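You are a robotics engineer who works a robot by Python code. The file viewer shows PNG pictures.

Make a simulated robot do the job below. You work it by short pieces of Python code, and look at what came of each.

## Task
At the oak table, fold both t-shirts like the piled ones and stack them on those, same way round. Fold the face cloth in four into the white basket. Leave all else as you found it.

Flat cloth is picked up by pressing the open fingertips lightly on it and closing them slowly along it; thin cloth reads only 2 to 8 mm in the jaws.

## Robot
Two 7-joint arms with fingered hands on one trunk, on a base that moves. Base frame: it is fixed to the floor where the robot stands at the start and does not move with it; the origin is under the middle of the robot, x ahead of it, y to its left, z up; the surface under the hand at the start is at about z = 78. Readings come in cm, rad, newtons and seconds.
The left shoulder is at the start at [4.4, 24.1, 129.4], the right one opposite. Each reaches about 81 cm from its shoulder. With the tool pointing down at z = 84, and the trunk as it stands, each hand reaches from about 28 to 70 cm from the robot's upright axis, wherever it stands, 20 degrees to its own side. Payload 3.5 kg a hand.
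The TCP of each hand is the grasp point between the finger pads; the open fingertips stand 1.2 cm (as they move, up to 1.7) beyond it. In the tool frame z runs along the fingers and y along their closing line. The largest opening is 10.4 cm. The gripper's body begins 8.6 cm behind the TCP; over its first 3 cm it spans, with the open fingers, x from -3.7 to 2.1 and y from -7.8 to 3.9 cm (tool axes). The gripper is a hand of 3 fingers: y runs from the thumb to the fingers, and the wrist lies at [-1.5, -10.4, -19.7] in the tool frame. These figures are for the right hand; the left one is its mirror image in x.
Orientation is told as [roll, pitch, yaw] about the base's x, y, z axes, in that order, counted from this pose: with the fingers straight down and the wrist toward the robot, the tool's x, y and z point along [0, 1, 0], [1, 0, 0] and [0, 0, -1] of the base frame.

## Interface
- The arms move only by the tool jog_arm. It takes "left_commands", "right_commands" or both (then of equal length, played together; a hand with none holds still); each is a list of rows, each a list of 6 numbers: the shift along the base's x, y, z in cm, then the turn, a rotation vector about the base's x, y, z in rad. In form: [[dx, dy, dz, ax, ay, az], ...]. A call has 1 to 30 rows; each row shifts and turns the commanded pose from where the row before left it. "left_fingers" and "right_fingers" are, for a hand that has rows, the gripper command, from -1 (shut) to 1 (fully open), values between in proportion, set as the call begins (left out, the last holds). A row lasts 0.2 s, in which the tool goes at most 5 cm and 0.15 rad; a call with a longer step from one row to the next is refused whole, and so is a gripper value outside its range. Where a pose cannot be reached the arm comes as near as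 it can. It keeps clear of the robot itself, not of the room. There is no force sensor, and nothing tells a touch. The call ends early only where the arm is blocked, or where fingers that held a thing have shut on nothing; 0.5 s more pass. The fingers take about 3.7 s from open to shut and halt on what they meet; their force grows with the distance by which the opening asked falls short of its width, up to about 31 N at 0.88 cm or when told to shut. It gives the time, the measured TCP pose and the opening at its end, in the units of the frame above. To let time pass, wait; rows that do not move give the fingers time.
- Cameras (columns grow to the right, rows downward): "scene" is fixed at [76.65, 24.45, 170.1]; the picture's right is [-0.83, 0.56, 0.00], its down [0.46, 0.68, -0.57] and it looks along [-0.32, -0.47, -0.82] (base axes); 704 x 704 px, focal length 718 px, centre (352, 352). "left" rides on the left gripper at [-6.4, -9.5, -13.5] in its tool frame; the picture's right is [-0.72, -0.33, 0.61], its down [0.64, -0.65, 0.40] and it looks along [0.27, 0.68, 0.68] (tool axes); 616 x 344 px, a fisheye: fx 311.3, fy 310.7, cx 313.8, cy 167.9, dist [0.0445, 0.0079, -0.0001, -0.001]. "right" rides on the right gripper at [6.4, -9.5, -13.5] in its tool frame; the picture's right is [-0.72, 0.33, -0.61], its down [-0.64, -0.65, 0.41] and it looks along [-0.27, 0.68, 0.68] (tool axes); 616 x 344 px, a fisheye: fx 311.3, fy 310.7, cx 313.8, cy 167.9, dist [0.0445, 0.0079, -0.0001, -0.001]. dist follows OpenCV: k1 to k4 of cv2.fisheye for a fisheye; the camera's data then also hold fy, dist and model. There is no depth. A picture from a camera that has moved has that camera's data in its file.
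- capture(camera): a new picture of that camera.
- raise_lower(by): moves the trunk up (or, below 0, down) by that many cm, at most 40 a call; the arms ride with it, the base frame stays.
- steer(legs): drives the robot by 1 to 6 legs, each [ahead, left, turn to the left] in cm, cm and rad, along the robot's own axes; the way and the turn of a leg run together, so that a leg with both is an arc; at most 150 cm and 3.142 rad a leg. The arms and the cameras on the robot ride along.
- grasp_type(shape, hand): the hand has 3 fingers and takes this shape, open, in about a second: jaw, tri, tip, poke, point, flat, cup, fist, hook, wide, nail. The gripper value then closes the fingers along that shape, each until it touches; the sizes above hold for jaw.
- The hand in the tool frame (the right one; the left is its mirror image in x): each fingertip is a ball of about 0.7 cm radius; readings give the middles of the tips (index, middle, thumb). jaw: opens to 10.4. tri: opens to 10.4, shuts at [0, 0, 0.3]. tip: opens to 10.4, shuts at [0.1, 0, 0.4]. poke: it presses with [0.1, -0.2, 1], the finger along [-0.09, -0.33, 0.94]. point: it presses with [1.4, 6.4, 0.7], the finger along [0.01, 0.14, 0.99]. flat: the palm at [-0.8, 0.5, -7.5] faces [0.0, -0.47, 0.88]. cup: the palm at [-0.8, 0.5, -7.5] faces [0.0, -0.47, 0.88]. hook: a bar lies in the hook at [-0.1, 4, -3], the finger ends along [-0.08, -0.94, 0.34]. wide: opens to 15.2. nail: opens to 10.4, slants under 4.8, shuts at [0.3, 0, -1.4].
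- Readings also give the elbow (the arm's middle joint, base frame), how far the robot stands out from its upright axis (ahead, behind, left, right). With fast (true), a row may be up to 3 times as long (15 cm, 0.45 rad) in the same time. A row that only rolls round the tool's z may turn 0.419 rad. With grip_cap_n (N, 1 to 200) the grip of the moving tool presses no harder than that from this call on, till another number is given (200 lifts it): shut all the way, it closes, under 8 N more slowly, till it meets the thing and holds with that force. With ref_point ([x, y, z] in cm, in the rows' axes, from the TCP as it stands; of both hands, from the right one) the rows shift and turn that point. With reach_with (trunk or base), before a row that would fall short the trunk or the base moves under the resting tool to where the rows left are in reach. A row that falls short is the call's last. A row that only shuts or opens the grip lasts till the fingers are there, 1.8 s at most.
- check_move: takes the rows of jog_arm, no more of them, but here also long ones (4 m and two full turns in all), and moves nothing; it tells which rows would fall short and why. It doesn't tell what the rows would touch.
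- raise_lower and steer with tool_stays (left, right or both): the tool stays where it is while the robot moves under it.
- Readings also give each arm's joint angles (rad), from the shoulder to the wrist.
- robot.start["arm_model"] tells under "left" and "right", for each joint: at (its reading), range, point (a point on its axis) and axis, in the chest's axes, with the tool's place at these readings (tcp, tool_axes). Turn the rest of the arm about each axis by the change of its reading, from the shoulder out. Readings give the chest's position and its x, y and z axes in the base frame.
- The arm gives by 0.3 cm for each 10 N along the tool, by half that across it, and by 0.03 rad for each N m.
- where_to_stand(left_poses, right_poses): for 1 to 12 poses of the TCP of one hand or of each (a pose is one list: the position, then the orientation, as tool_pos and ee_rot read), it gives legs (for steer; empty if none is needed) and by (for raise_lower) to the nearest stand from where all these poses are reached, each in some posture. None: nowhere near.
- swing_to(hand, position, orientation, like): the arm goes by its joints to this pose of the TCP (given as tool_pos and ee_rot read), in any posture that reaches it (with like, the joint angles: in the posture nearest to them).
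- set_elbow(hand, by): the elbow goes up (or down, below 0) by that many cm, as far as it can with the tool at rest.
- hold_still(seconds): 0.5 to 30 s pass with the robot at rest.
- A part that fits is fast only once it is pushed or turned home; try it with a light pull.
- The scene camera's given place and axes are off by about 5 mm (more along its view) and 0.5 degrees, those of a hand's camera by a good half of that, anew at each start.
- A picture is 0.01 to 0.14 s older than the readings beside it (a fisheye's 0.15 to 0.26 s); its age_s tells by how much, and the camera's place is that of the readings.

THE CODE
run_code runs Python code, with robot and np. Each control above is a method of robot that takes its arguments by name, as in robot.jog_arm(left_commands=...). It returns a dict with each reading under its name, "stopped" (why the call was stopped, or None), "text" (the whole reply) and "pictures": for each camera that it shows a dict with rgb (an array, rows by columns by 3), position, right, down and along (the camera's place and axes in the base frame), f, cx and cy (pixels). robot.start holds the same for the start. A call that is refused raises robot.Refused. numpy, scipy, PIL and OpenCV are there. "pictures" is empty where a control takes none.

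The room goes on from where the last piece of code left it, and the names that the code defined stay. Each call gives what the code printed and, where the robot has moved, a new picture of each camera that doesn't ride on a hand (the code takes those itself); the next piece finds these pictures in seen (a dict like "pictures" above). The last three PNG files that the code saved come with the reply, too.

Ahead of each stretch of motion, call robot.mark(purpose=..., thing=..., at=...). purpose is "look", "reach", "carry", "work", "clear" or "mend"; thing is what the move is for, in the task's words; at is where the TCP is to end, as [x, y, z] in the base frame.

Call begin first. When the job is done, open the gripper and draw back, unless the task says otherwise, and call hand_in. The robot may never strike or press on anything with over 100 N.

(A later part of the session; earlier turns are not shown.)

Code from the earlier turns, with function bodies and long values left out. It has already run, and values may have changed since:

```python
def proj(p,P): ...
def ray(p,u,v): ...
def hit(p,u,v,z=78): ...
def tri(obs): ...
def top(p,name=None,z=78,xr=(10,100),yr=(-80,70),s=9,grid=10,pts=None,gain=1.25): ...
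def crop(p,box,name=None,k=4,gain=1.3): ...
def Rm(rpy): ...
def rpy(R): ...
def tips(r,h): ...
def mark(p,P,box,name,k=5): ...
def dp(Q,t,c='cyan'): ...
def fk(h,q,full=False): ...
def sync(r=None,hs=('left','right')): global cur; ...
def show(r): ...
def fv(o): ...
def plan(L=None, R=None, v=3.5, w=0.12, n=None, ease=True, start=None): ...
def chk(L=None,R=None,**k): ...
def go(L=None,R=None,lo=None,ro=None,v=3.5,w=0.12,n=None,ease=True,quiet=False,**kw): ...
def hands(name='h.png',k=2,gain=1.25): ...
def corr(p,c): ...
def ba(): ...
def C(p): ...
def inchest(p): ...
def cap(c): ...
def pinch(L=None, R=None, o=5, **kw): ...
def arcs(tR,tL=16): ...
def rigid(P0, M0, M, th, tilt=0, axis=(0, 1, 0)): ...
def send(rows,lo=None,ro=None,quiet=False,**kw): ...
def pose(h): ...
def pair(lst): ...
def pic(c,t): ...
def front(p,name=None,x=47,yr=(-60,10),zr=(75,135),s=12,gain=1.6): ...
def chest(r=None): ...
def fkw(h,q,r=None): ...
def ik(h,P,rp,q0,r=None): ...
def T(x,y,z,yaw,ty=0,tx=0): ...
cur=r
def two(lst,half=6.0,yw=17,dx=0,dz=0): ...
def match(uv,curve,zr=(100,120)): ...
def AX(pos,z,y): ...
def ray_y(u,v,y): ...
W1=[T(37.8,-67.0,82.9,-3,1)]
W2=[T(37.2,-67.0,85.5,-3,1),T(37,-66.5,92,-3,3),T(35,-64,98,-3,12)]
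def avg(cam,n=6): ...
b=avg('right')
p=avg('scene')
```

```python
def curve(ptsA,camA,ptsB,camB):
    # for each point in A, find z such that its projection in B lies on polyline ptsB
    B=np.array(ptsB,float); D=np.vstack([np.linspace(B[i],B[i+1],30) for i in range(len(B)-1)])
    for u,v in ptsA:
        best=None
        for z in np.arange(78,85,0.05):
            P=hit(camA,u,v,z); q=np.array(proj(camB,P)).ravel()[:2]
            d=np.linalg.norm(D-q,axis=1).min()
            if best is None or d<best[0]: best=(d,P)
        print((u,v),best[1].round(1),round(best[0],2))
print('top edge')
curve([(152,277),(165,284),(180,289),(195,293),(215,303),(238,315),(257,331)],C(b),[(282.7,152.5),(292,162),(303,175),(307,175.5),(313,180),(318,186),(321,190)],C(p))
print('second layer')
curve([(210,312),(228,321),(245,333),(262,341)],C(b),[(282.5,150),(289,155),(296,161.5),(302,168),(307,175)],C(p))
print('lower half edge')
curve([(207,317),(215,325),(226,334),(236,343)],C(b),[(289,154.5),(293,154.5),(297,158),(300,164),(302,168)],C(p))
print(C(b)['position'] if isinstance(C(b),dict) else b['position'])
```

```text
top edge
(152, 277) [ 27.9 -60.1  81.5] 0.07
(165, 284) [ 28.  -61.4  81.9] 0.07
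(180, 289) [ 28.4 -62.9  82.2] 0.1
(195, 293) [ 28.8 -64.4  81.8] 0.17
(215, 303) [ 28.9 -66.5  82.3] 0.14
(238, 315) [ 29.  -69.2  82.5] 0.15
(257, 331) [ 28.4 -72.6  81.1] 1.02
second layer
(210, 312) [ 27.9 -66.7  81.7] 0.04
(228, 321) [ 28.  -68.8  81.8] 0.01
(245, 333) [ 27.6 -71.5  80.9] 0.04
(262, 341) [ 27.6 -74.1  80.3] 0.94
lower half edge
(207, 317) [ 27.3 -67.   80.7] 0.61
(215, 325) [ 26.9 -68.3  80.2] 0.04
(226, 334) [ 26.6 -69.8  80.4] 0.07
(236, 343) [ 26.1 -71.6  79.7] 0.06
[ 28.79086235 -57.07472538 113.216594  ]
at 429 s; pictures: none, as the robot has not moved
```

```python
from scipy.spatial.transform import Rotation as Ro
def toolframe(r,h='right'):
    R0=np.array([[0,1,0],[1,0,0],[0,0,-1.]]).T
    return np.array(r[h+'_tool_pos']),Ro.from_euler('xyz',r[h+'_ee_rot']).as_matrix()@R0
P0,R0_=toolframe(cur)
def onplane(u,v,xt):
    A=R0_.T@(hit(C(p),u,v,80)-P0);B=R0_.T@(hit(C(p),u,v,110)-P0)
    t=(xt-A[0])/(B[0]-A[0]); return (A+t*(B-A)).round(1)
for nm,u,v,xt in [('idx tip',251.5,124.5,0.6),('idx DIP',246.5,123,1.4),('idx PIP',239.5,114.3,1.5),('th tip',279,105.5,0.1),('th IP',283,95.4,0.9)]:
    print(nm,onplane(u,v,xt))
crop(p,(210,0,340,135),'z.png',8,1.6)
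print([ (j['range']) for j in robot.start['arm_model']['right']['joints']] if 'joints' in robot.start['arm_model']['right'] else robot.start['arm_model']['right'])
for W in ([T(36,-57,95,-60,0,0),T(35,-58,92,-93,0,-8),T(35,-65,80.5,-93,0,-8),T(35,-64.5,80,-93,0,-25),T(35,-66,87,-93,0,-25)],
          [T(36,-66,95,90,0,0),T(35,-67,92,177,8,0),T(35,-67,80.5,177,8),T(36,-67,80,177,25),T(33,-67,92,177,25)]):
    chk(None,W,v=5,w=0.3)
```

```text
idx tip [0.6 2.8 0.5]
idx DIP [ 1.4  3.7 -1. ]
idx PIP [ 1.5  4.2 -3.2]
th tip [ 0.1 -2.6  0.3]
th IP [ 0.9 -3.5 -1.7]
{'at': [-0.88959, 0.68207, 0.61977, 2.49076, 0.721, -1.02241, 0.26599], 'range': [[-1.15192, 2.96706], [-0.40143, 2.56563], [-2.56563, 2.56563], [0.03491, 2.51327], [-2.86234, 2.86234], [-2.00713, 2.00713], [-3.00197, 3.00197]], 'point': [[2.0, -17.35, 0.0], [2.0, -24.05, 0.0], [-3.46, -29.76, -4.42], [-13.9, -44.36, -15.9], [-4.55, -44.45, -16.37], [13.67, -40.13, -13.62], [17.28, -40.13, -17.77]], 'axis': [[0.0, -1.0, 0.0], [-0.6297, 0.0, 0.7768], [-0.6031, -0.6303, -0.4888], [0.0329, -0.632, 0.7743], [0.9627, 0.2283, 0.1455], [0.2021, -0.9636, 0.1751], [0.6555, 0.0002, -0.7552]], 'slides': [False, False, False, False, False, False, False], 'tcp': [25.45, -38.63, -32.58], 'tool_axes': [[-0.0037, 1.0, -0.0029], [0.9976, 0.0039, 0.069], [0.0691, -0.0026, -0.9976]]}
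12 rows: right hand would fall short: row 11 (row 11: joint 6, 7 at its end (1 is at the shoulder); short by 2.9 cm and 0.035 rad; another posture of the arm reaches the last pose; with reach_with the robot looks for a place from which the rows are in reach)
18 rows: right hand would fall short: row 18 (row 18: joint 3, 6 at its end (1 is at the shoulder); short by 1.3 cm and 0.0 rad; another posture of the arm reaches the last pose; with reach_with the robot looks for a place from which the rows are in reach)
at 429 s; pictures: scene, z.png
```

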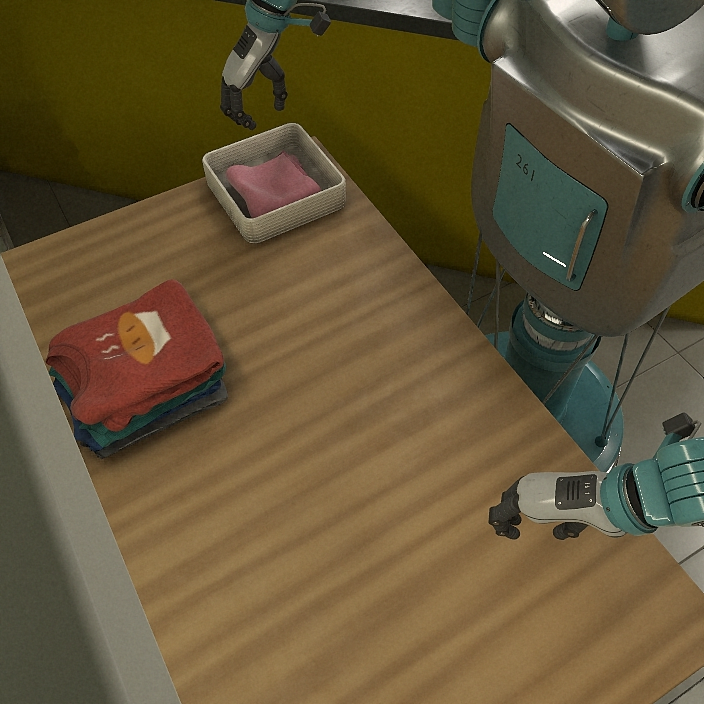

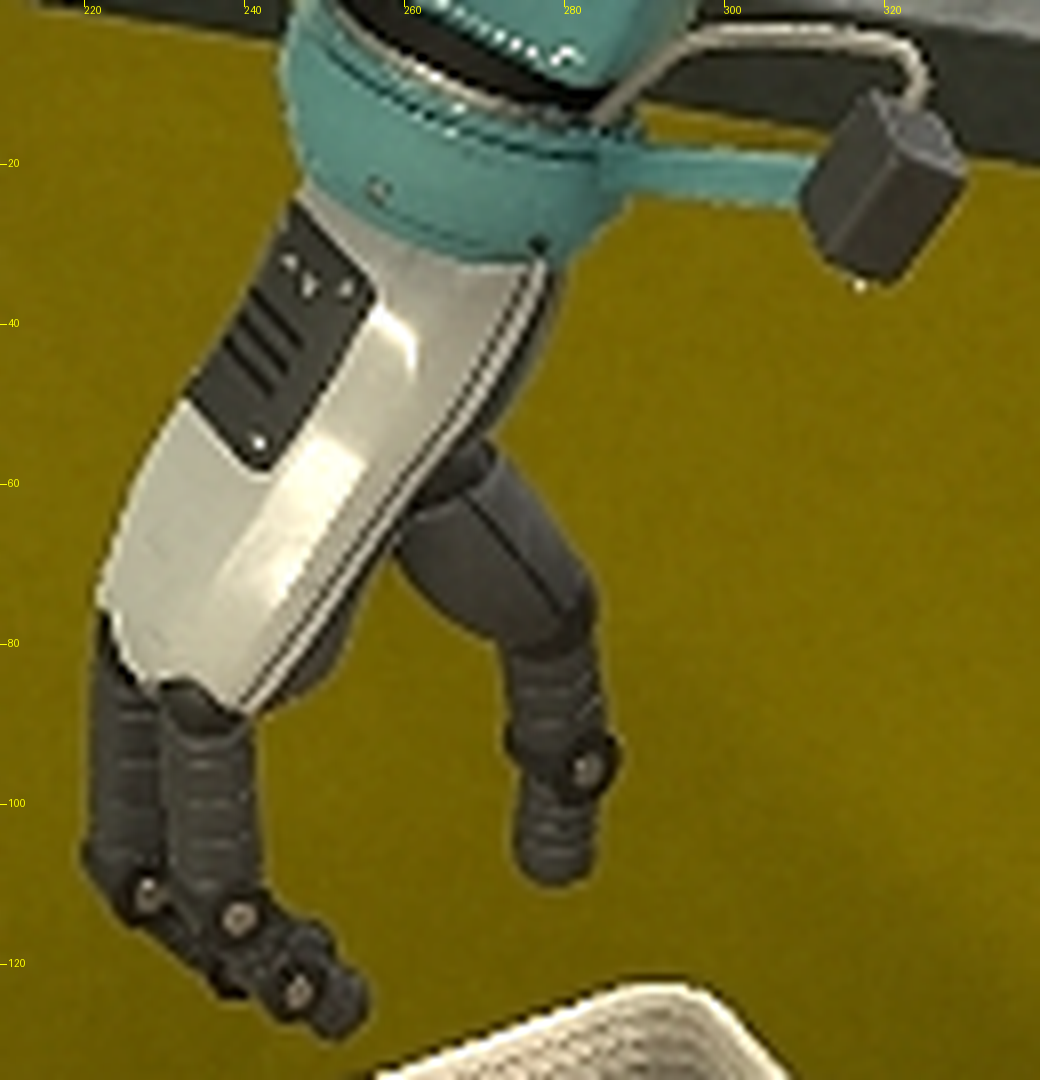

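```python
def moved_cam(pic,r,pos,rpy):
    P,R=toolframe(r); R0=np.array([[0,1,0],[1,0,0],[0,0,-1.]]).T
    R2=Ro.from_euler('xyz',np.radians(rpy)).as_matrix()@R0; M=R2@R.T
    q=dict(pic); q['position']=np.array(pos)+M@(np.array(pic['position'])-P)
    for k in('right','down','along'): q[k]=M@np.array(pic[k])
    return q
b0=moved_cam(b,cur,[37.03,-16.22,87.99],[0.2,-3,0])
sp=[tuple(np.array(proj(C(p),np.array([x,y,80.]))).ravel()[:2]) for x,y in[(33.4,-10.8),(33.3,-11.6),(33.6,-13),(34.1,-14.1),(34.6,-14.5),(34.8,-17),(35,-19.3),(35.1,-22)]]
print('table state, top edge')
curve([(160,234),(180,239),(198,247),(210,262),(232,278),(262,294),(292,314)],C(b0),sp,C(p))
# side view of the crease on the table and now
print('crease now'); curve([(232,181),(250,201),(268,215),(290,229),(306,243)],C(b),[(226.5,172),(228,180),(235,188),(244,199),(247,208),(249,216)],C(p))
print('left edge now'); curve([(210,185),(195,205),(180,226),(168,246),(156,265)],C(b),[(252,217),(280,206),(320,190)],C(p))
```

```text
table state, top edge
(160, 234) [ 34.1 -10.3  81.5] 0.01
(180, 239) [ 34.4 -11.5  82.1] 0.14
(198, 247) [ 34.8 -12.7  82. ] 0.12
(210, 262) [ 34.9 -14.2  80.7] 0.08
(232, 278) [ 35.  -16.2  80.5] 0.28
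(262, 294) [ 35.2 -18.8  80.5] 0.13
(292, 314) [ 35.3 -21.9  80.3] 0.64
crease now
(232, 181) [ 41.2 -61.7  80.4] 1.18
(250, 201) [ 40.5 -64.7  80.7] 0.11
(268, 215) [ 40.3 -67.2  81. ] 0.24
(290, 229) [ 40.4 -70.3  81.2] 0.12
(306, 243) [ 39.9 -72.7  81.8] 0.13
left edge now
(210, 185) [ 38.9 -59.8  81.9] 0.11
(195, 205) [ 36.2 -59.7  81.8] 0.1
(180, 226) [ 33.6 -59.7  81.8] 0.51
(168, 246) [ 31.3 -59.8  81.5] 0.67
(156, 265) [ 29.1 -59.8  81.3] 0.18
at 429 s; pictures: none, as the robot has not moved
```

```python
print(chk(None,[T(28.5,-68,87.5-10,-3,-10)]))
robot.mark(purpose='look',thing='face cloth',at=[28.5,-68,87.5])
r=robot.raise_lower(by=10,tool_stays='right'); sync(r); show(r); print(r['right_elbow'])
W=[T(28.5,-68,87.8,-3,-10)]
if chk(None,W,v=2.5):
    r=go(None,W,v=2.5); print(r['right_elbow'])
    b=avg('right'); crop(b,(60,100,380,344),'z.png',4,1.7)
    crop(b,(0,0,616,344),'h.png',2,1.3)
```

```text
8 rows: every row is in reach
True
t 430.9 stopped None base [-3.19, -24.18, 0.006] chest [0.53, -24.09, 124.27]
  left [42.99, 10.86, 103.01] [  0.    0.1 -45.3] open 3.58 err [0. 0. 0.] tips [[-0.57, 2.44, 0.33], [1.05, 2.51, 0.39], [0.02, -2.46, 0.25]] q [ 0.99  1.34 -0.82  1.86  1.68 -1.08 -0.38]
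  right [35.01, -64.06, 97.95] [-0.7 12.1 -3.2] open 4.0 err [0. 0. 0.] tips [[0.61, 2.81, 0.32], [-1.07, 2.63, 0.38], [0.08, -2.71, 0.22]] q [ 1.47  1.6  -1.54  2.2   1.17 -1.1   0.75]
[4.7, -78.39, 123.8]
7 rows: every row is in reach
t 432.7 stopped None base [-3.19, -24.18, 0.006] chest [0.52, -24.09, 124.28]
  left [42.97, 10.87, 103.04] [  0.    0.1 -45.3] open 3.58 err [-0.02  0.01  0.03] tips [[-0.57, 2.44, 0.33], [1.05, 2.51, 0.39], [0.02, -2.46, 0.25]] q [ 0.99  1.34 -0.82  1.86  1.68 -1.08 -0.38]
  right [28.46, -67.94, 87.85] [  0.7 -10.2  -3.2] open 4.0 err [-0.04  0.06  0.05] tips [[0.61, 2.81, 0.32], [-1.07, 2.63, 0.38], [0.08, -2.71, 0.22]] q [ 1.53  1.9  -2.26  2.24 -0.14 -0.44  1.54]
[-5.1, -77.4, 123.3]
at 433 s; pictures: scene, z.png, h.png
```

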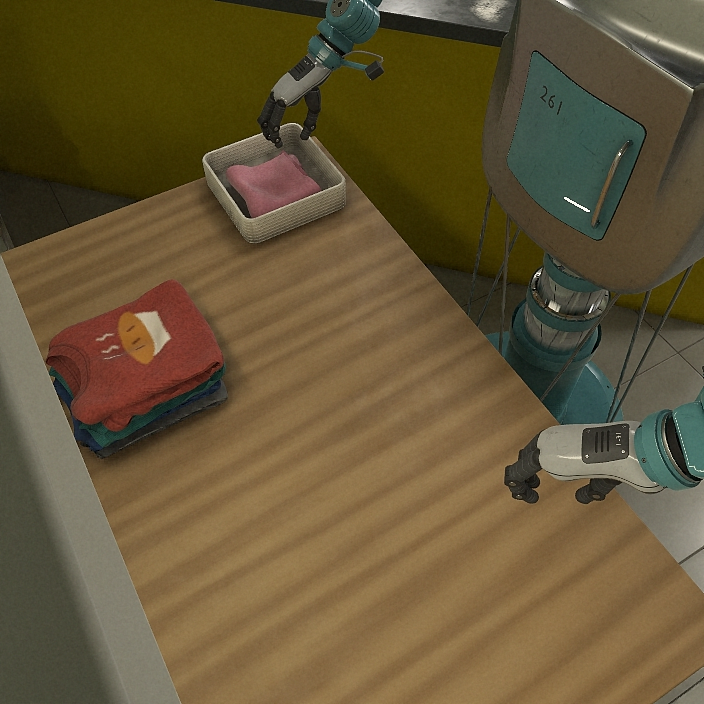

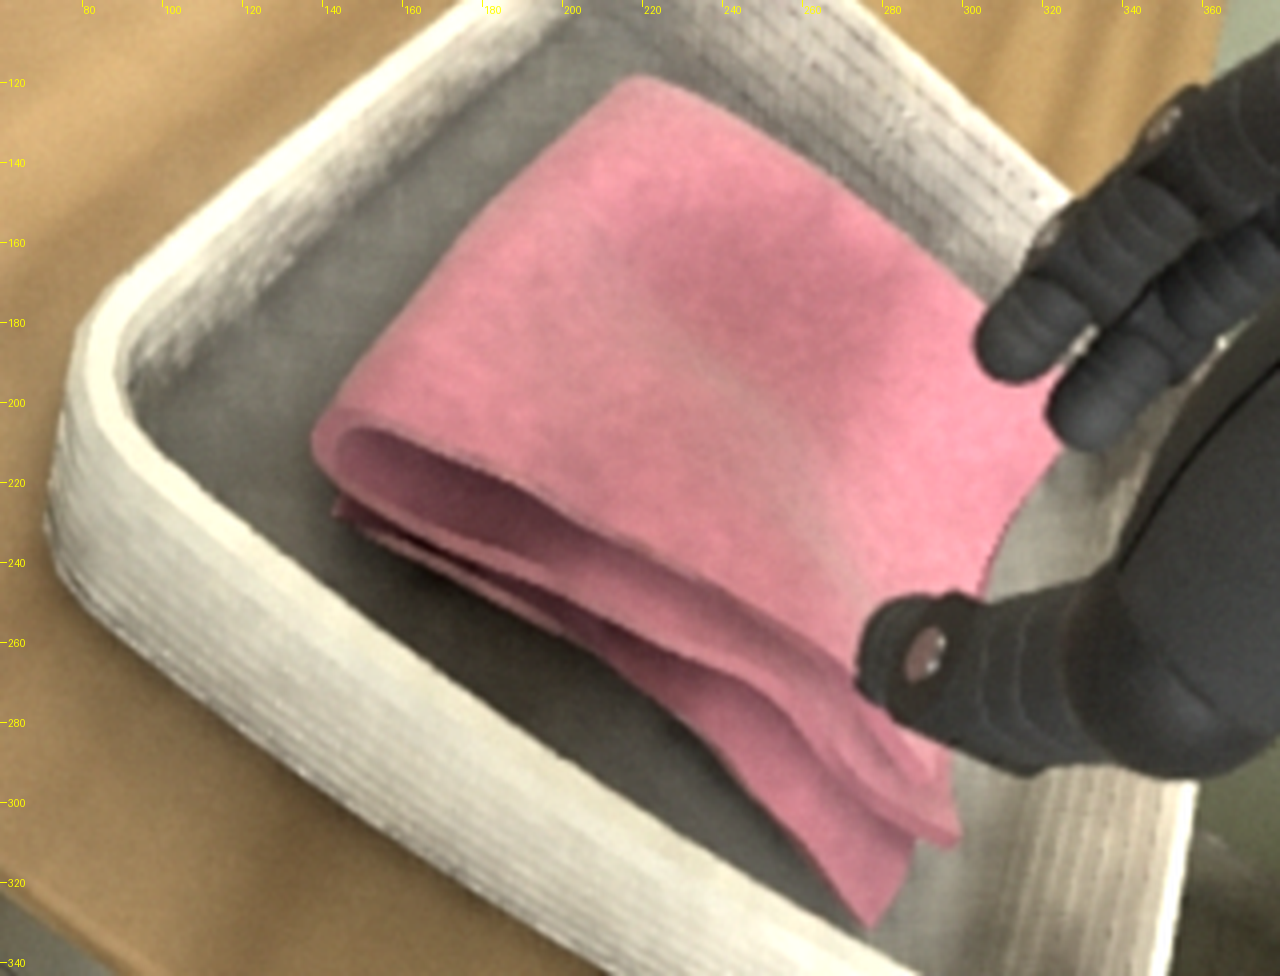

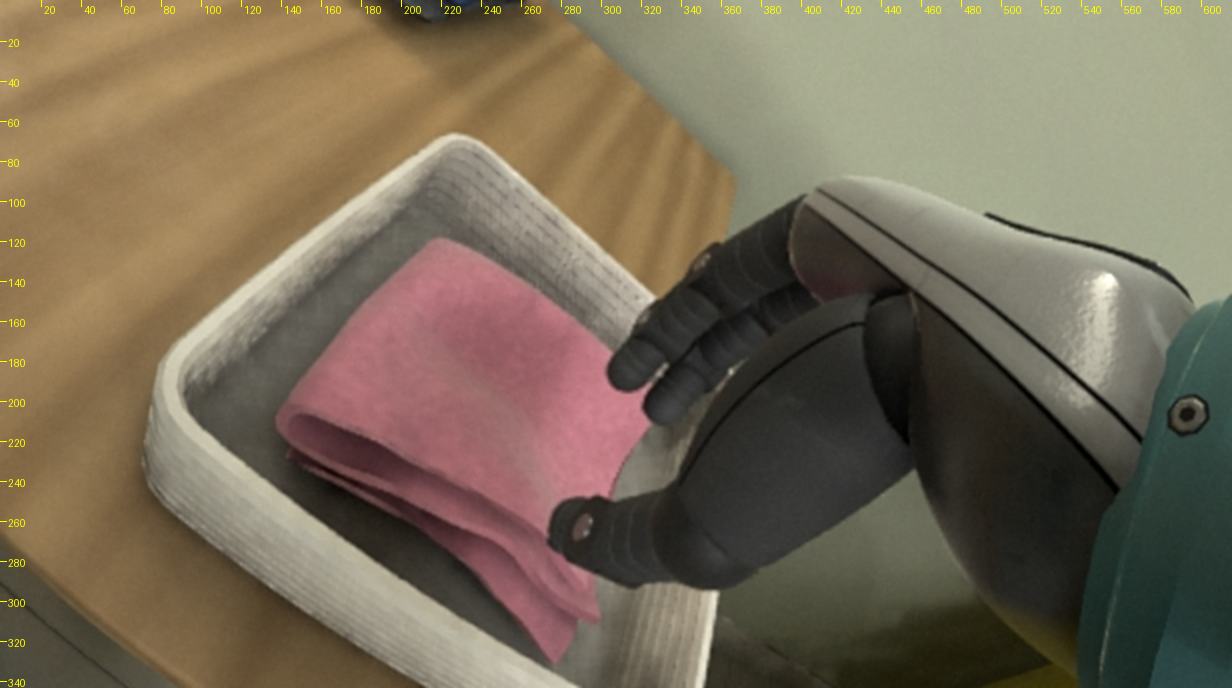

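```python
b_near=b
b_top=moved_cam(b,cur,[34.96,-64.07,98.07],np.degrees([0,0,0])+np.array([-0.8,12.1,-3.3]))
def tangents(cam,pts,y0):
    # line in the x-z plane at y=y0 from a silhouette polyline
    out=[]
    B=np.array(pts,float); D=np.vstack([np.linspace(B[i],B[i+1],40) for i in range(len(B)-1)])
    for z in(79.5,81.5):
        H=np.array([hit(cam,u,v,z) for u,v in D]); i=np.argmin(abs(H[:,1]-y0)); out.append((H[i,0],z))
    return out
for y0 in(-65,-67,-69):
    L=[tangents(C(b_top),[(232,181),(250,201),(268,215),(290,229),(310,247)],y0),
       tangents(C(p),[(226,172),(228,180),(235,188),(244,199),(247,208),(249,216)],y0),
       tangents(C(b_near),[(226,119),(250,133),(270,146),(290,162),(306,176),(325,198)],y0)]
    print(y0,np.round(L,2).tolist())
    A=[];c=[]
    for (x1,z1),(x2,z2) in L:
        d=np.array([x2-x1,z2-z1]);d/=np.linalg.norm(d);n=np.array([d[1],-d[0]]);n*=np.sign(n[0])
        A.append([n[0],n[1],1]);c.append(n@[x1,z1])
    print(' circle x,z,r',np.linalg.solve(A,c).round(2))
print('layer3 right corner',hit(C(b_near),277,331,79.6),hit(C(b_near),277,331,80.2))
for uv in[(146,229),(180,247),(210,265),(240,290)]: print(uv,hit(C(b_near),*uv,80.3).round(1))
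top(C(b_near),'t2.png',z=84.0,xr=(18,48),yr=(-82,-52),s=30,grid=2,gain=1.2)
```

```text
-65 [[[40.92, 79.5], [40.19, 81.5]], [[40.24, 79.5], [40.5, 81.5]], [[42.94, 79.5], [40.4, 81.5]]]
 circle x,z,r [38.6  80.66  1.77]
-67 [[[40.85, 79.5], [40.11, 81.5]], [[39.68, 79.5], [40.45, 81.5]], [[43.13, 79.5], [40.52, 81.5]]]
 circle x,z,r [38.76 81.06  1.42]
-69 [[[40.89, 79.5], [40.21, 81.5]], [[39.64, 79.5], [40.46, 81.5]], [[43.13, 79.5], [40.47, 81.5]]]
 circle x,z,r [39.34 81.2   0.92]
layer3 right corner [ 25.63002521 -72.87336642  79.6       ] [ 25.36994017 -72.51614571  80.2       ]
(146, 229) [ 26.8 -60.9  80.3]
(180, 247) [ 27.2 -63.5  80.3]
(210, 265) [ 27.3 -65.9  80.3]
(240, 290) [ 26.8 -68.7  80.3]
at 433 s; pictures: t2.png
```

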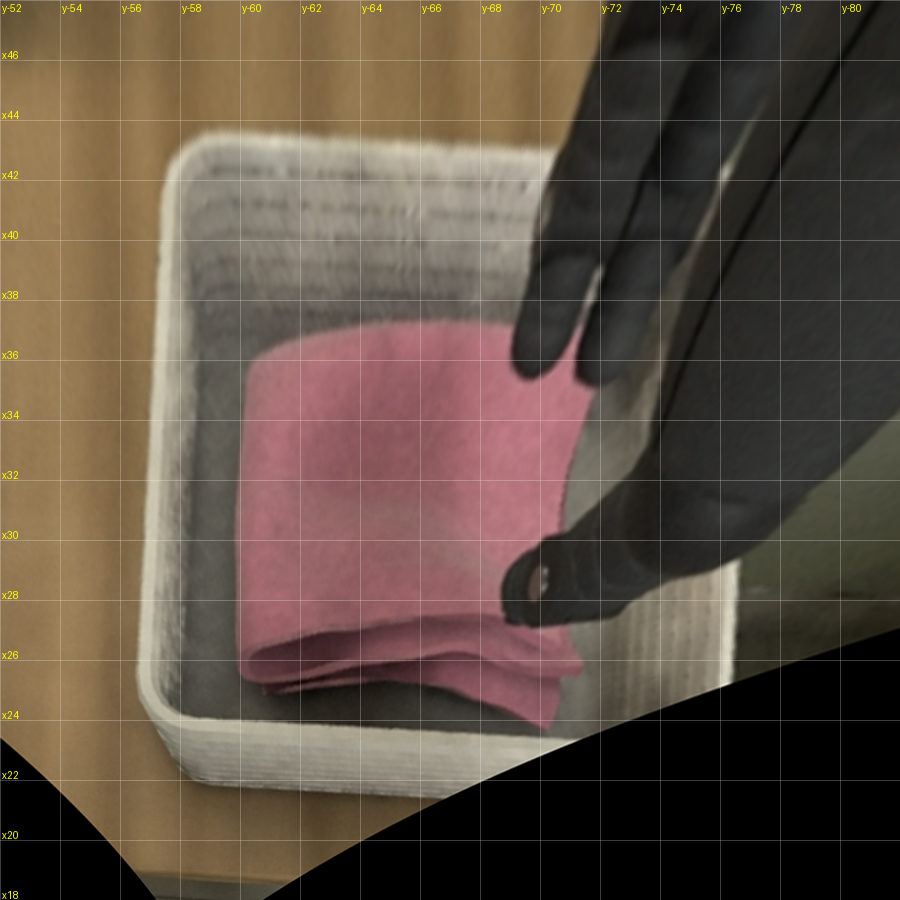

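```python
def FT(fx,fz,t,y=-66.5,fy=3.15):
    c,s=np.cos(np.radians(t)),np.sin(np.radians(t))
    return T(fx-fy*c+0.35*s,y,fz+fy*s+0.35*c,-3,t)
A=[FT(39.8,86.5,-9),FT(40.65,84,-9),FT(40.7,81.8,-8),FT(40.0,80.6,3),FT(39.65,79.9,9),FT(39.4,79.35,14)]
print(np.round(A,2))
if chk(None,A,v=1.2,w=0.07):
    robot.mark(purpose='mend',thing='face cloth',at=[36.4,-66.5,80.5])
    r=go(None,A,ro=4.8,v=1.2,w=0.07)
    b=avg('right',3); crop(b,(0,0,616,344),'h.png',2,1.5)
    p=avg('scene',3); crop(p,(180,80,380,260),'s.png',5,1.4)
```

```text
[[ 36.63 -66.5   86.35   0.47  -8.99  -3.04]
 [ 37.48 -66.5   83.85   0.47  -8.99  -3.04]
 [ 37.53 -66.5   81.71   0.42  -7.99  -3.03]
 [ 36.87 -66.5   81.11  -0.16   3.    -3.  ]
 [ 36.59 -66.5   80.74  -0.47   8.99  -3.04]
 [ 36.43 -66.5   80.45  -0.75  13.98  -3.09]]
18 rows: every row is in reach
t 436.8 stopped None base [-3.19, -24.19, 0.006] chest [0.4, -24.07, 124.55]
  left [42.93, 10.89, 103.05] [  0.    0.1 -45.3] open 3.58 err [-0.06  0.03  0.04] tips [[-0.57, 2.44, 0.33], [1.05, 2.51, 0.39], [0.02, -2.46, 0.25]] q [ 0.93  1.32 -0.76  1.85  1.66 -1.09 -0.38]
  right [36.49, -66.48, 80.77] [-0.9 13.2 -3.1] open 4.74 err [0.06 0.02 0.32] tips [[0.58, 3.21, 0.46], [-1.13, 3.08, 0.47], [-0.01, -3.21, 0.32]] q [ 1.52  1.31 -2.18  1.8   0.83 -0.58  1.02]
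at 437 s; pictures: scene, h.png, s.png
```

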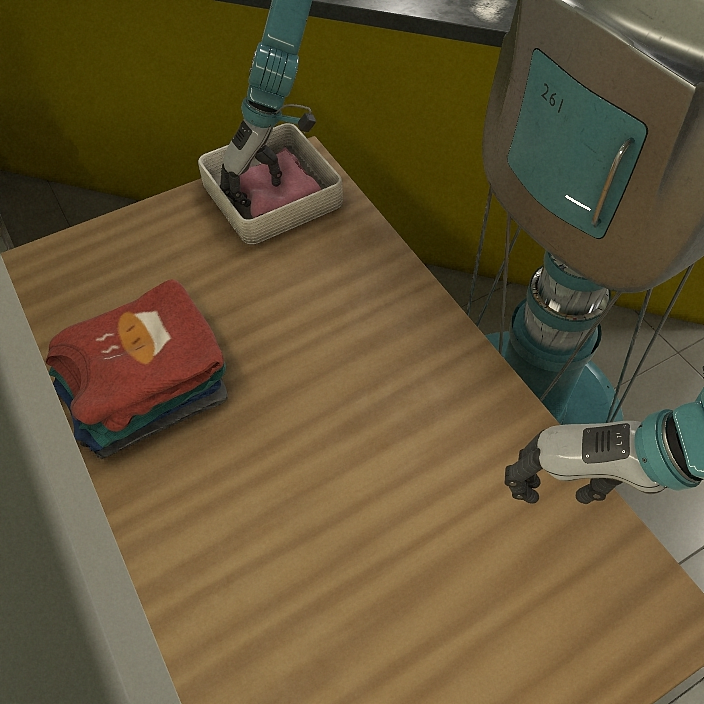

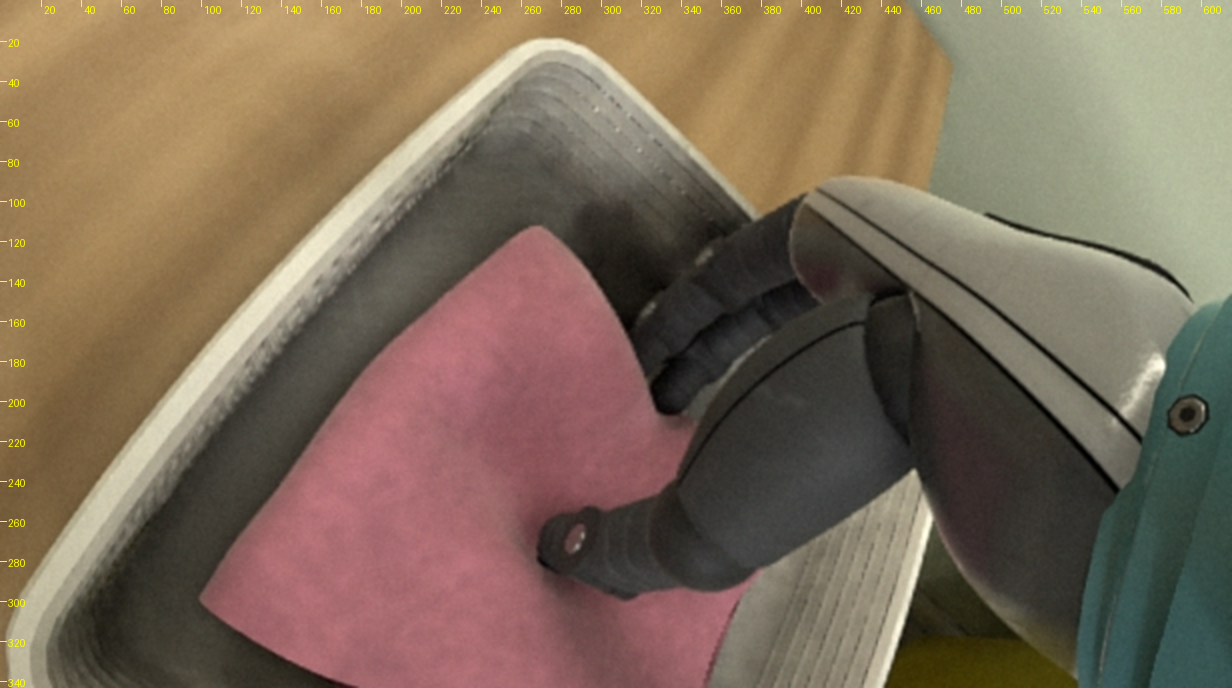

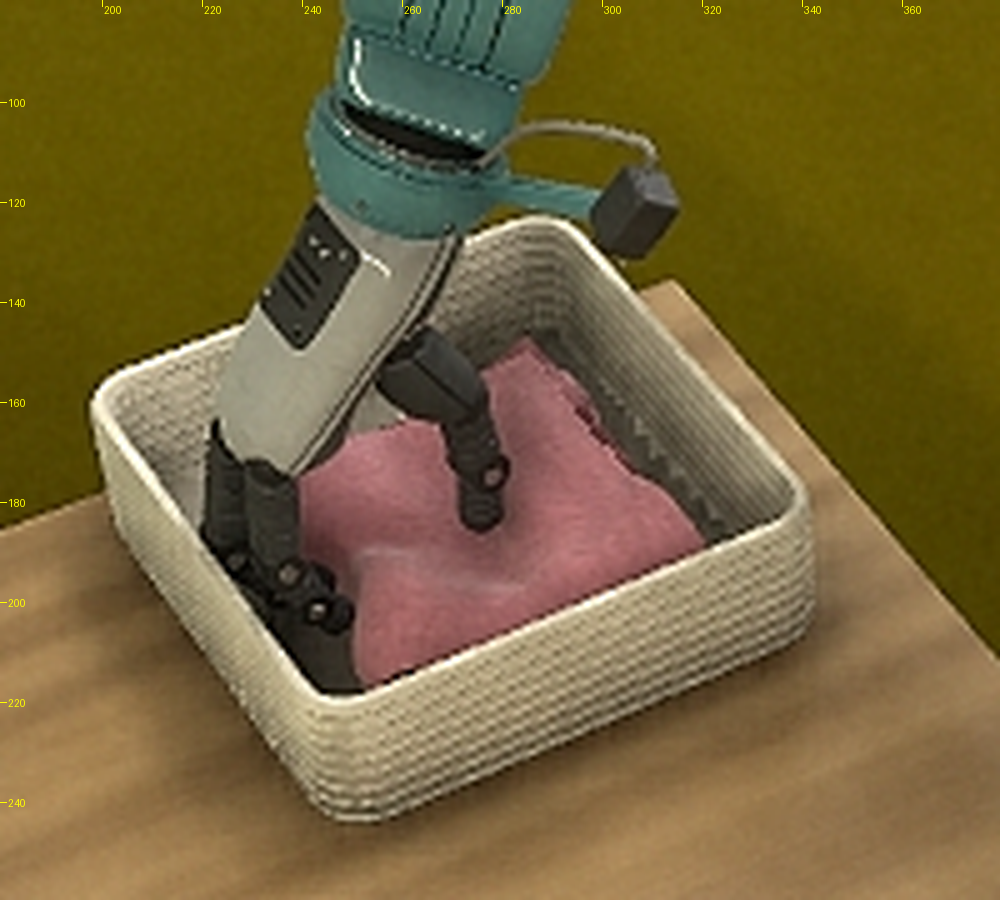

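```python
b=avg('right',8); crop(b,(270,130,390,250),'z.png',8,2.6)
p=avg('scene',8); crop(p,(215,165,285,225),'s.png',14,2.2)
for uv in[(318,170),(324,190),(330,205),(338,208),(346,208)]:
    print(uv,[hit(C(b),*uv,z).round(1) for z in(79.5,80.5,81.5)])
print(tips(cur,'right'))
```

```text
(318, 170) [array([ 40.7, -66.1,  79.5]), array([ 40.1, -65.7,  80.5]), array([ 39.4, -65.3,  81.5])]
(324, 190) [array([ 39.8, -67.1,  79.5]), array([ 39.2, -66.7,  80.5]), array([ 38.7, -66.2,  81.5])]
(330, 205) [array([ 39.2, -68. ,  79.5]), array([ 38.7, -67.5,  80.5]), array([ 38.1, -67. ,  81.5])]
(338, 208) [array([ 39.4, -68.7,  79.5]), array([ 38.8, -68.1,  80.5]), array([ 38.3, -67.6,  81.5])]
(346, 208) [array([ 39.8, -69.2,  79.5]), array([ 39.2, -68.6,  80.5]), array([ 38.6, -68. ,  81.5])]
[[ 39.53500099 -66.07118817  79.5813277 ]
 [ 39.32026886 -67.7720186   79.62786773]
 [ 33.29546997 -66.32246808  81.19043026]]
at 437 s; pictures: z.png, s.png
```

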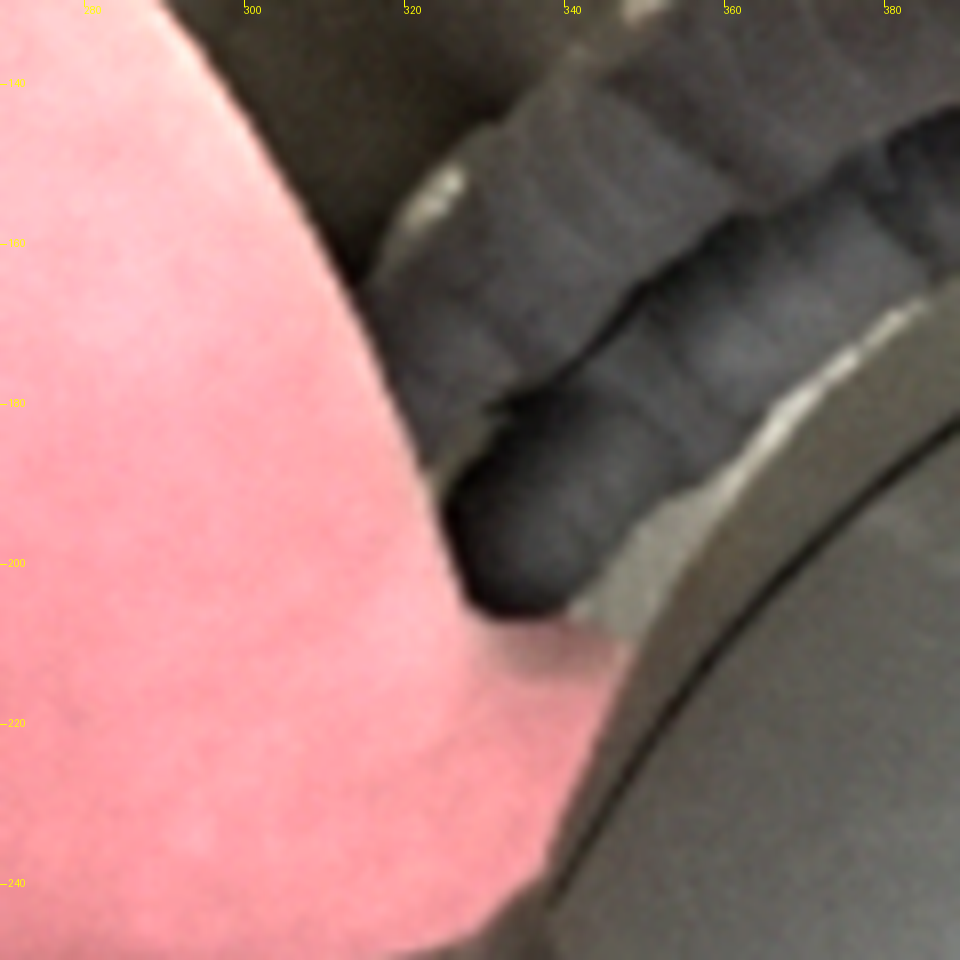

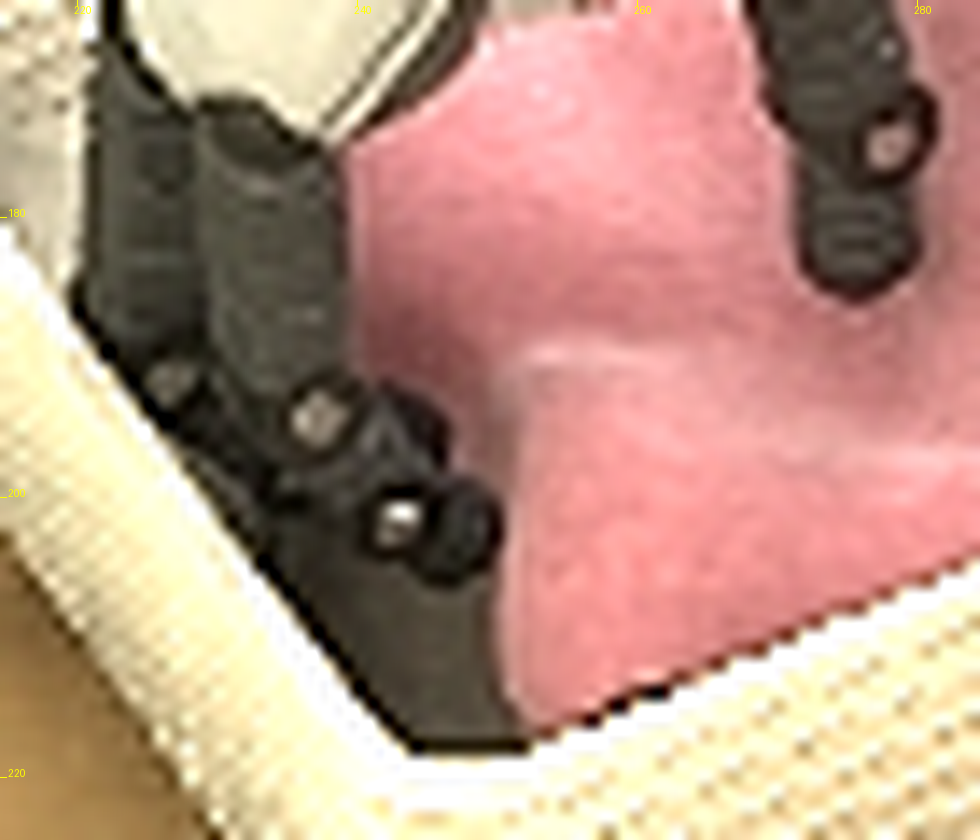

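```python
A=[FT(40.3,79.85,10.5,fy=3.55)]
r=go(None,A,ro=5.6,n=3,ease=False)
b=avg('right',5); crop(b,(200,90,400,300),'z.png',5,2.0)
p=avg('scene',5); crop(p,(190,120,350,250),'s.png',6,1.8)
print(tips(cur,'right'))
```

```text
t 437.9 stopped None base [-3.19, -24.18, 0.006] chest [0.46, -24.09, 124.55]
  left [42.98, 10.88, 103.05] [  0.    0.1 -45.3] open 3.58 err [-0.01  0.02  0.04] tips [[-0.57, 2.44, 0.33], [1.05, 2.51, 0.39], [0.02, -2.46, 0.25]] q [ 0.93  1.32 -0.76  1.85  1.66 -1.09 -0.38]
  right [36.97, -66.48, 80.95] [-0.6 10.3 -3. ] open 5.79 err [0.1  0.02 0.11] tips [[0.56, 3.42, 0.36], [-0.99, 3.94, 0.39], [0.02, -3.51, 0.32]] q [ 1.49  1.33 -2.15  1.81  0.73 -0.55  1.1 ]
[[ 40.29375412 -66.09586604  79.97804341]
 [ 40.72149388 -67.67044934  79.87068352]
 [ 33.46500467 -66.280754    81.2633828 ]]
at 439 s; pictures: scene, z.png, s.png
```

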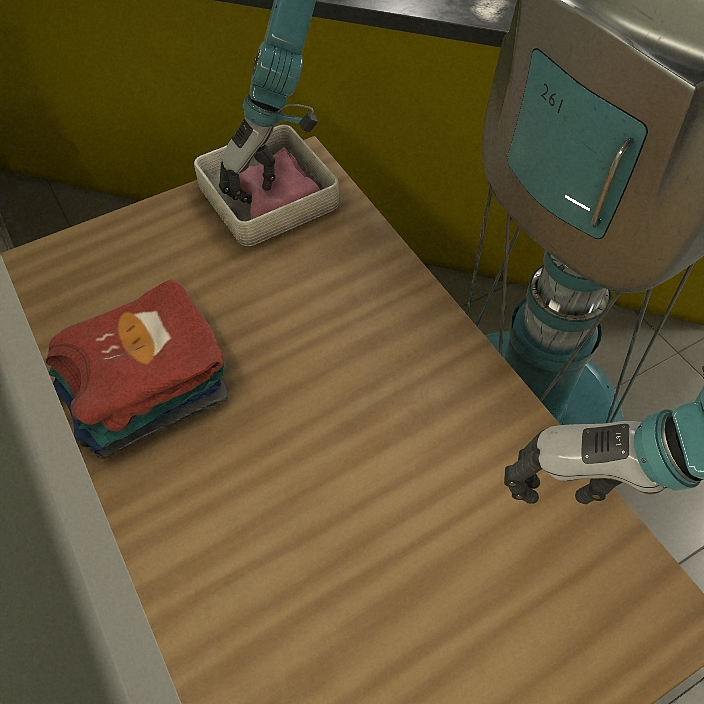

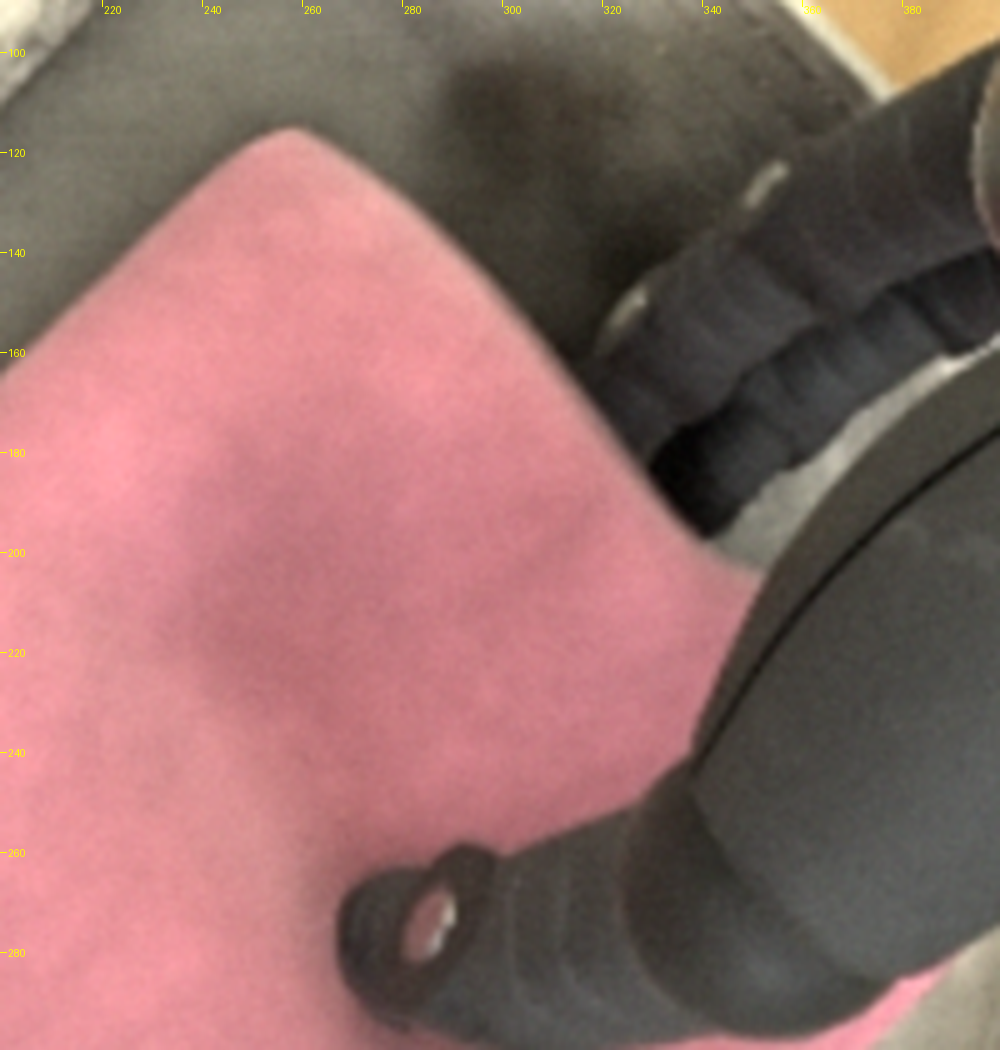

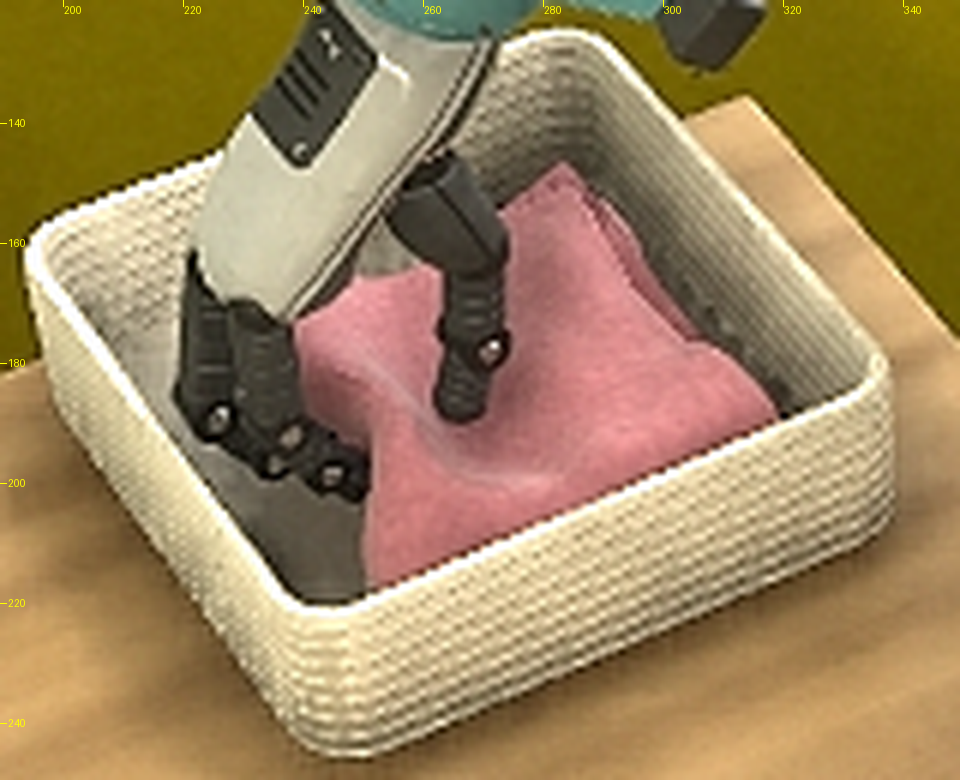

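```python
r=robot.capture(camera='right'); print({k:v for k,v in r.items() if k.startswith('right') or k in('time_s','stopped')}); print(r['text'][:600])
b=avg('right',3); crop(b,(200,90,400,300),'z.png',5,2.0)
p=avg('scene',3); crop(p,(190,120,350,250),'s.png',6,1.8)
```

```text
{'stopped': None}
taken
at 439 s; pictures: z.png, s.png
```

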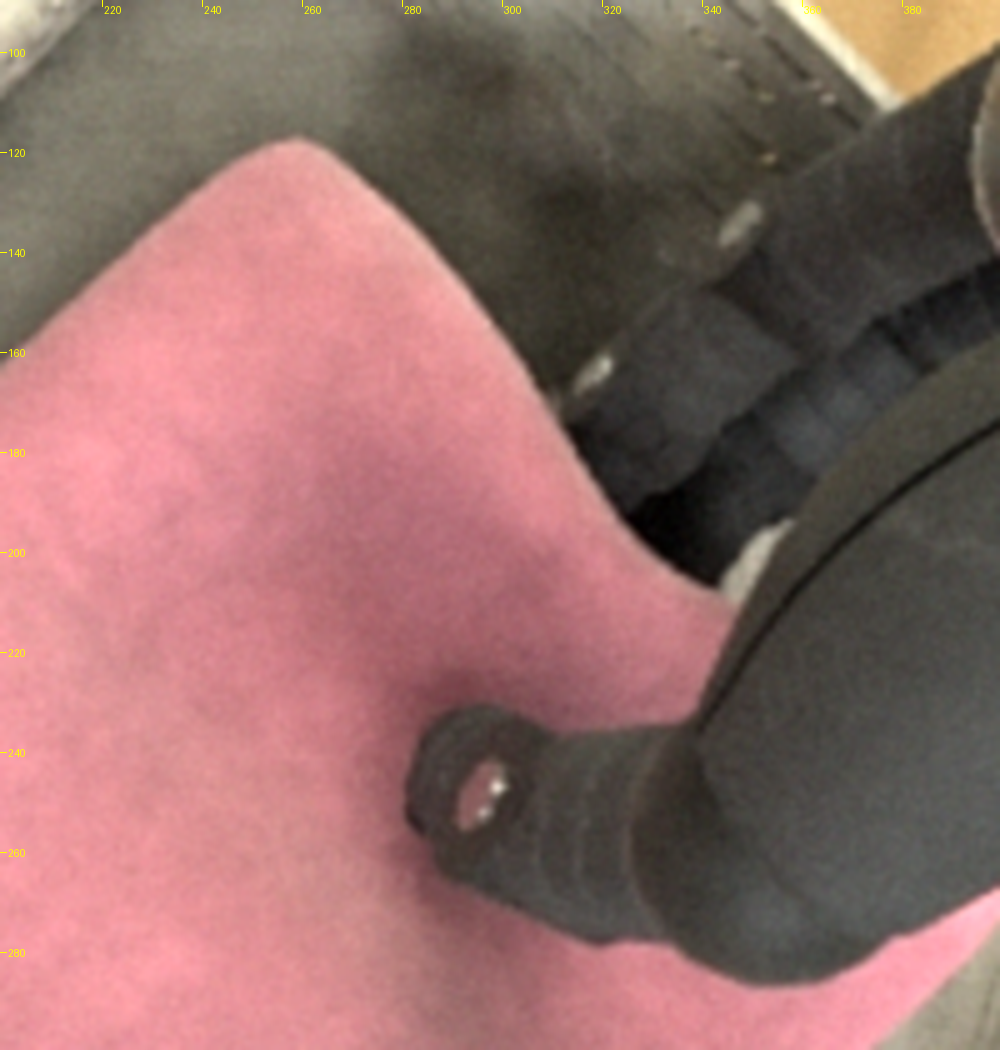

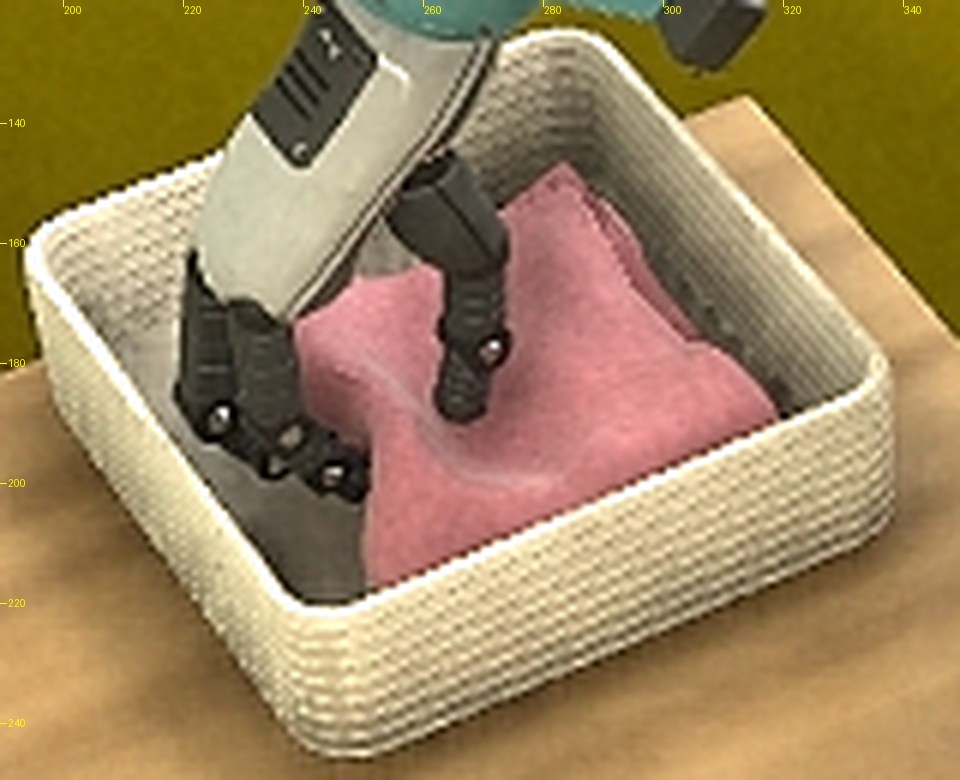

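```python
r=go(None,[T(36.6,-66.5,80.4,-3,24)],ro=0,n=7,ease=False)
b=avg('right',3); crop(b,(0,0,616,344),'h.png',2,1.6)
p=avg('scene',3); crop(p,(190,120,350,250),'s.png',6,1.8)
print(tips(cur,'right'))
```

```text
t 440.6 stopped None base [-3.19, -24.19, 0.006] chest [0.45, -24.08, 124.56]
  left [42.97, 10.88, 103.03] [  0.    0.1 -45.3] open 3.58 err [-0.02  0.02  0.02] tips [[-0.57, 2.44, 0.33], [1.05, 2.51, 0.39], [0.02, -2.46, 0.25]] q [ 0.93  1.32 -0.76  1.85  1.66 -1.09 -0.38]
  right [36.76, -66.41, 80.64] [-1.1 23.7 -3.1] open 1.38 err [0.16 0.09 0.24] tips [[0.62, 1.2, 0.3], [-1.11, 1.31, 0.34], [0.18, -0.95, 0.22]] q [ 1.52  1.21 -2.13  1.66  1.22 -0.7   0.71]
[[ 37.7649552  -65.84923538  79.87188016]
 [ 37.7692548  -67.58244154  79.8211071 ]
 [ 35.81128345 -66.18267508  80.81765216]]
at 441 s; pictures: scene, h.png, s.png
```

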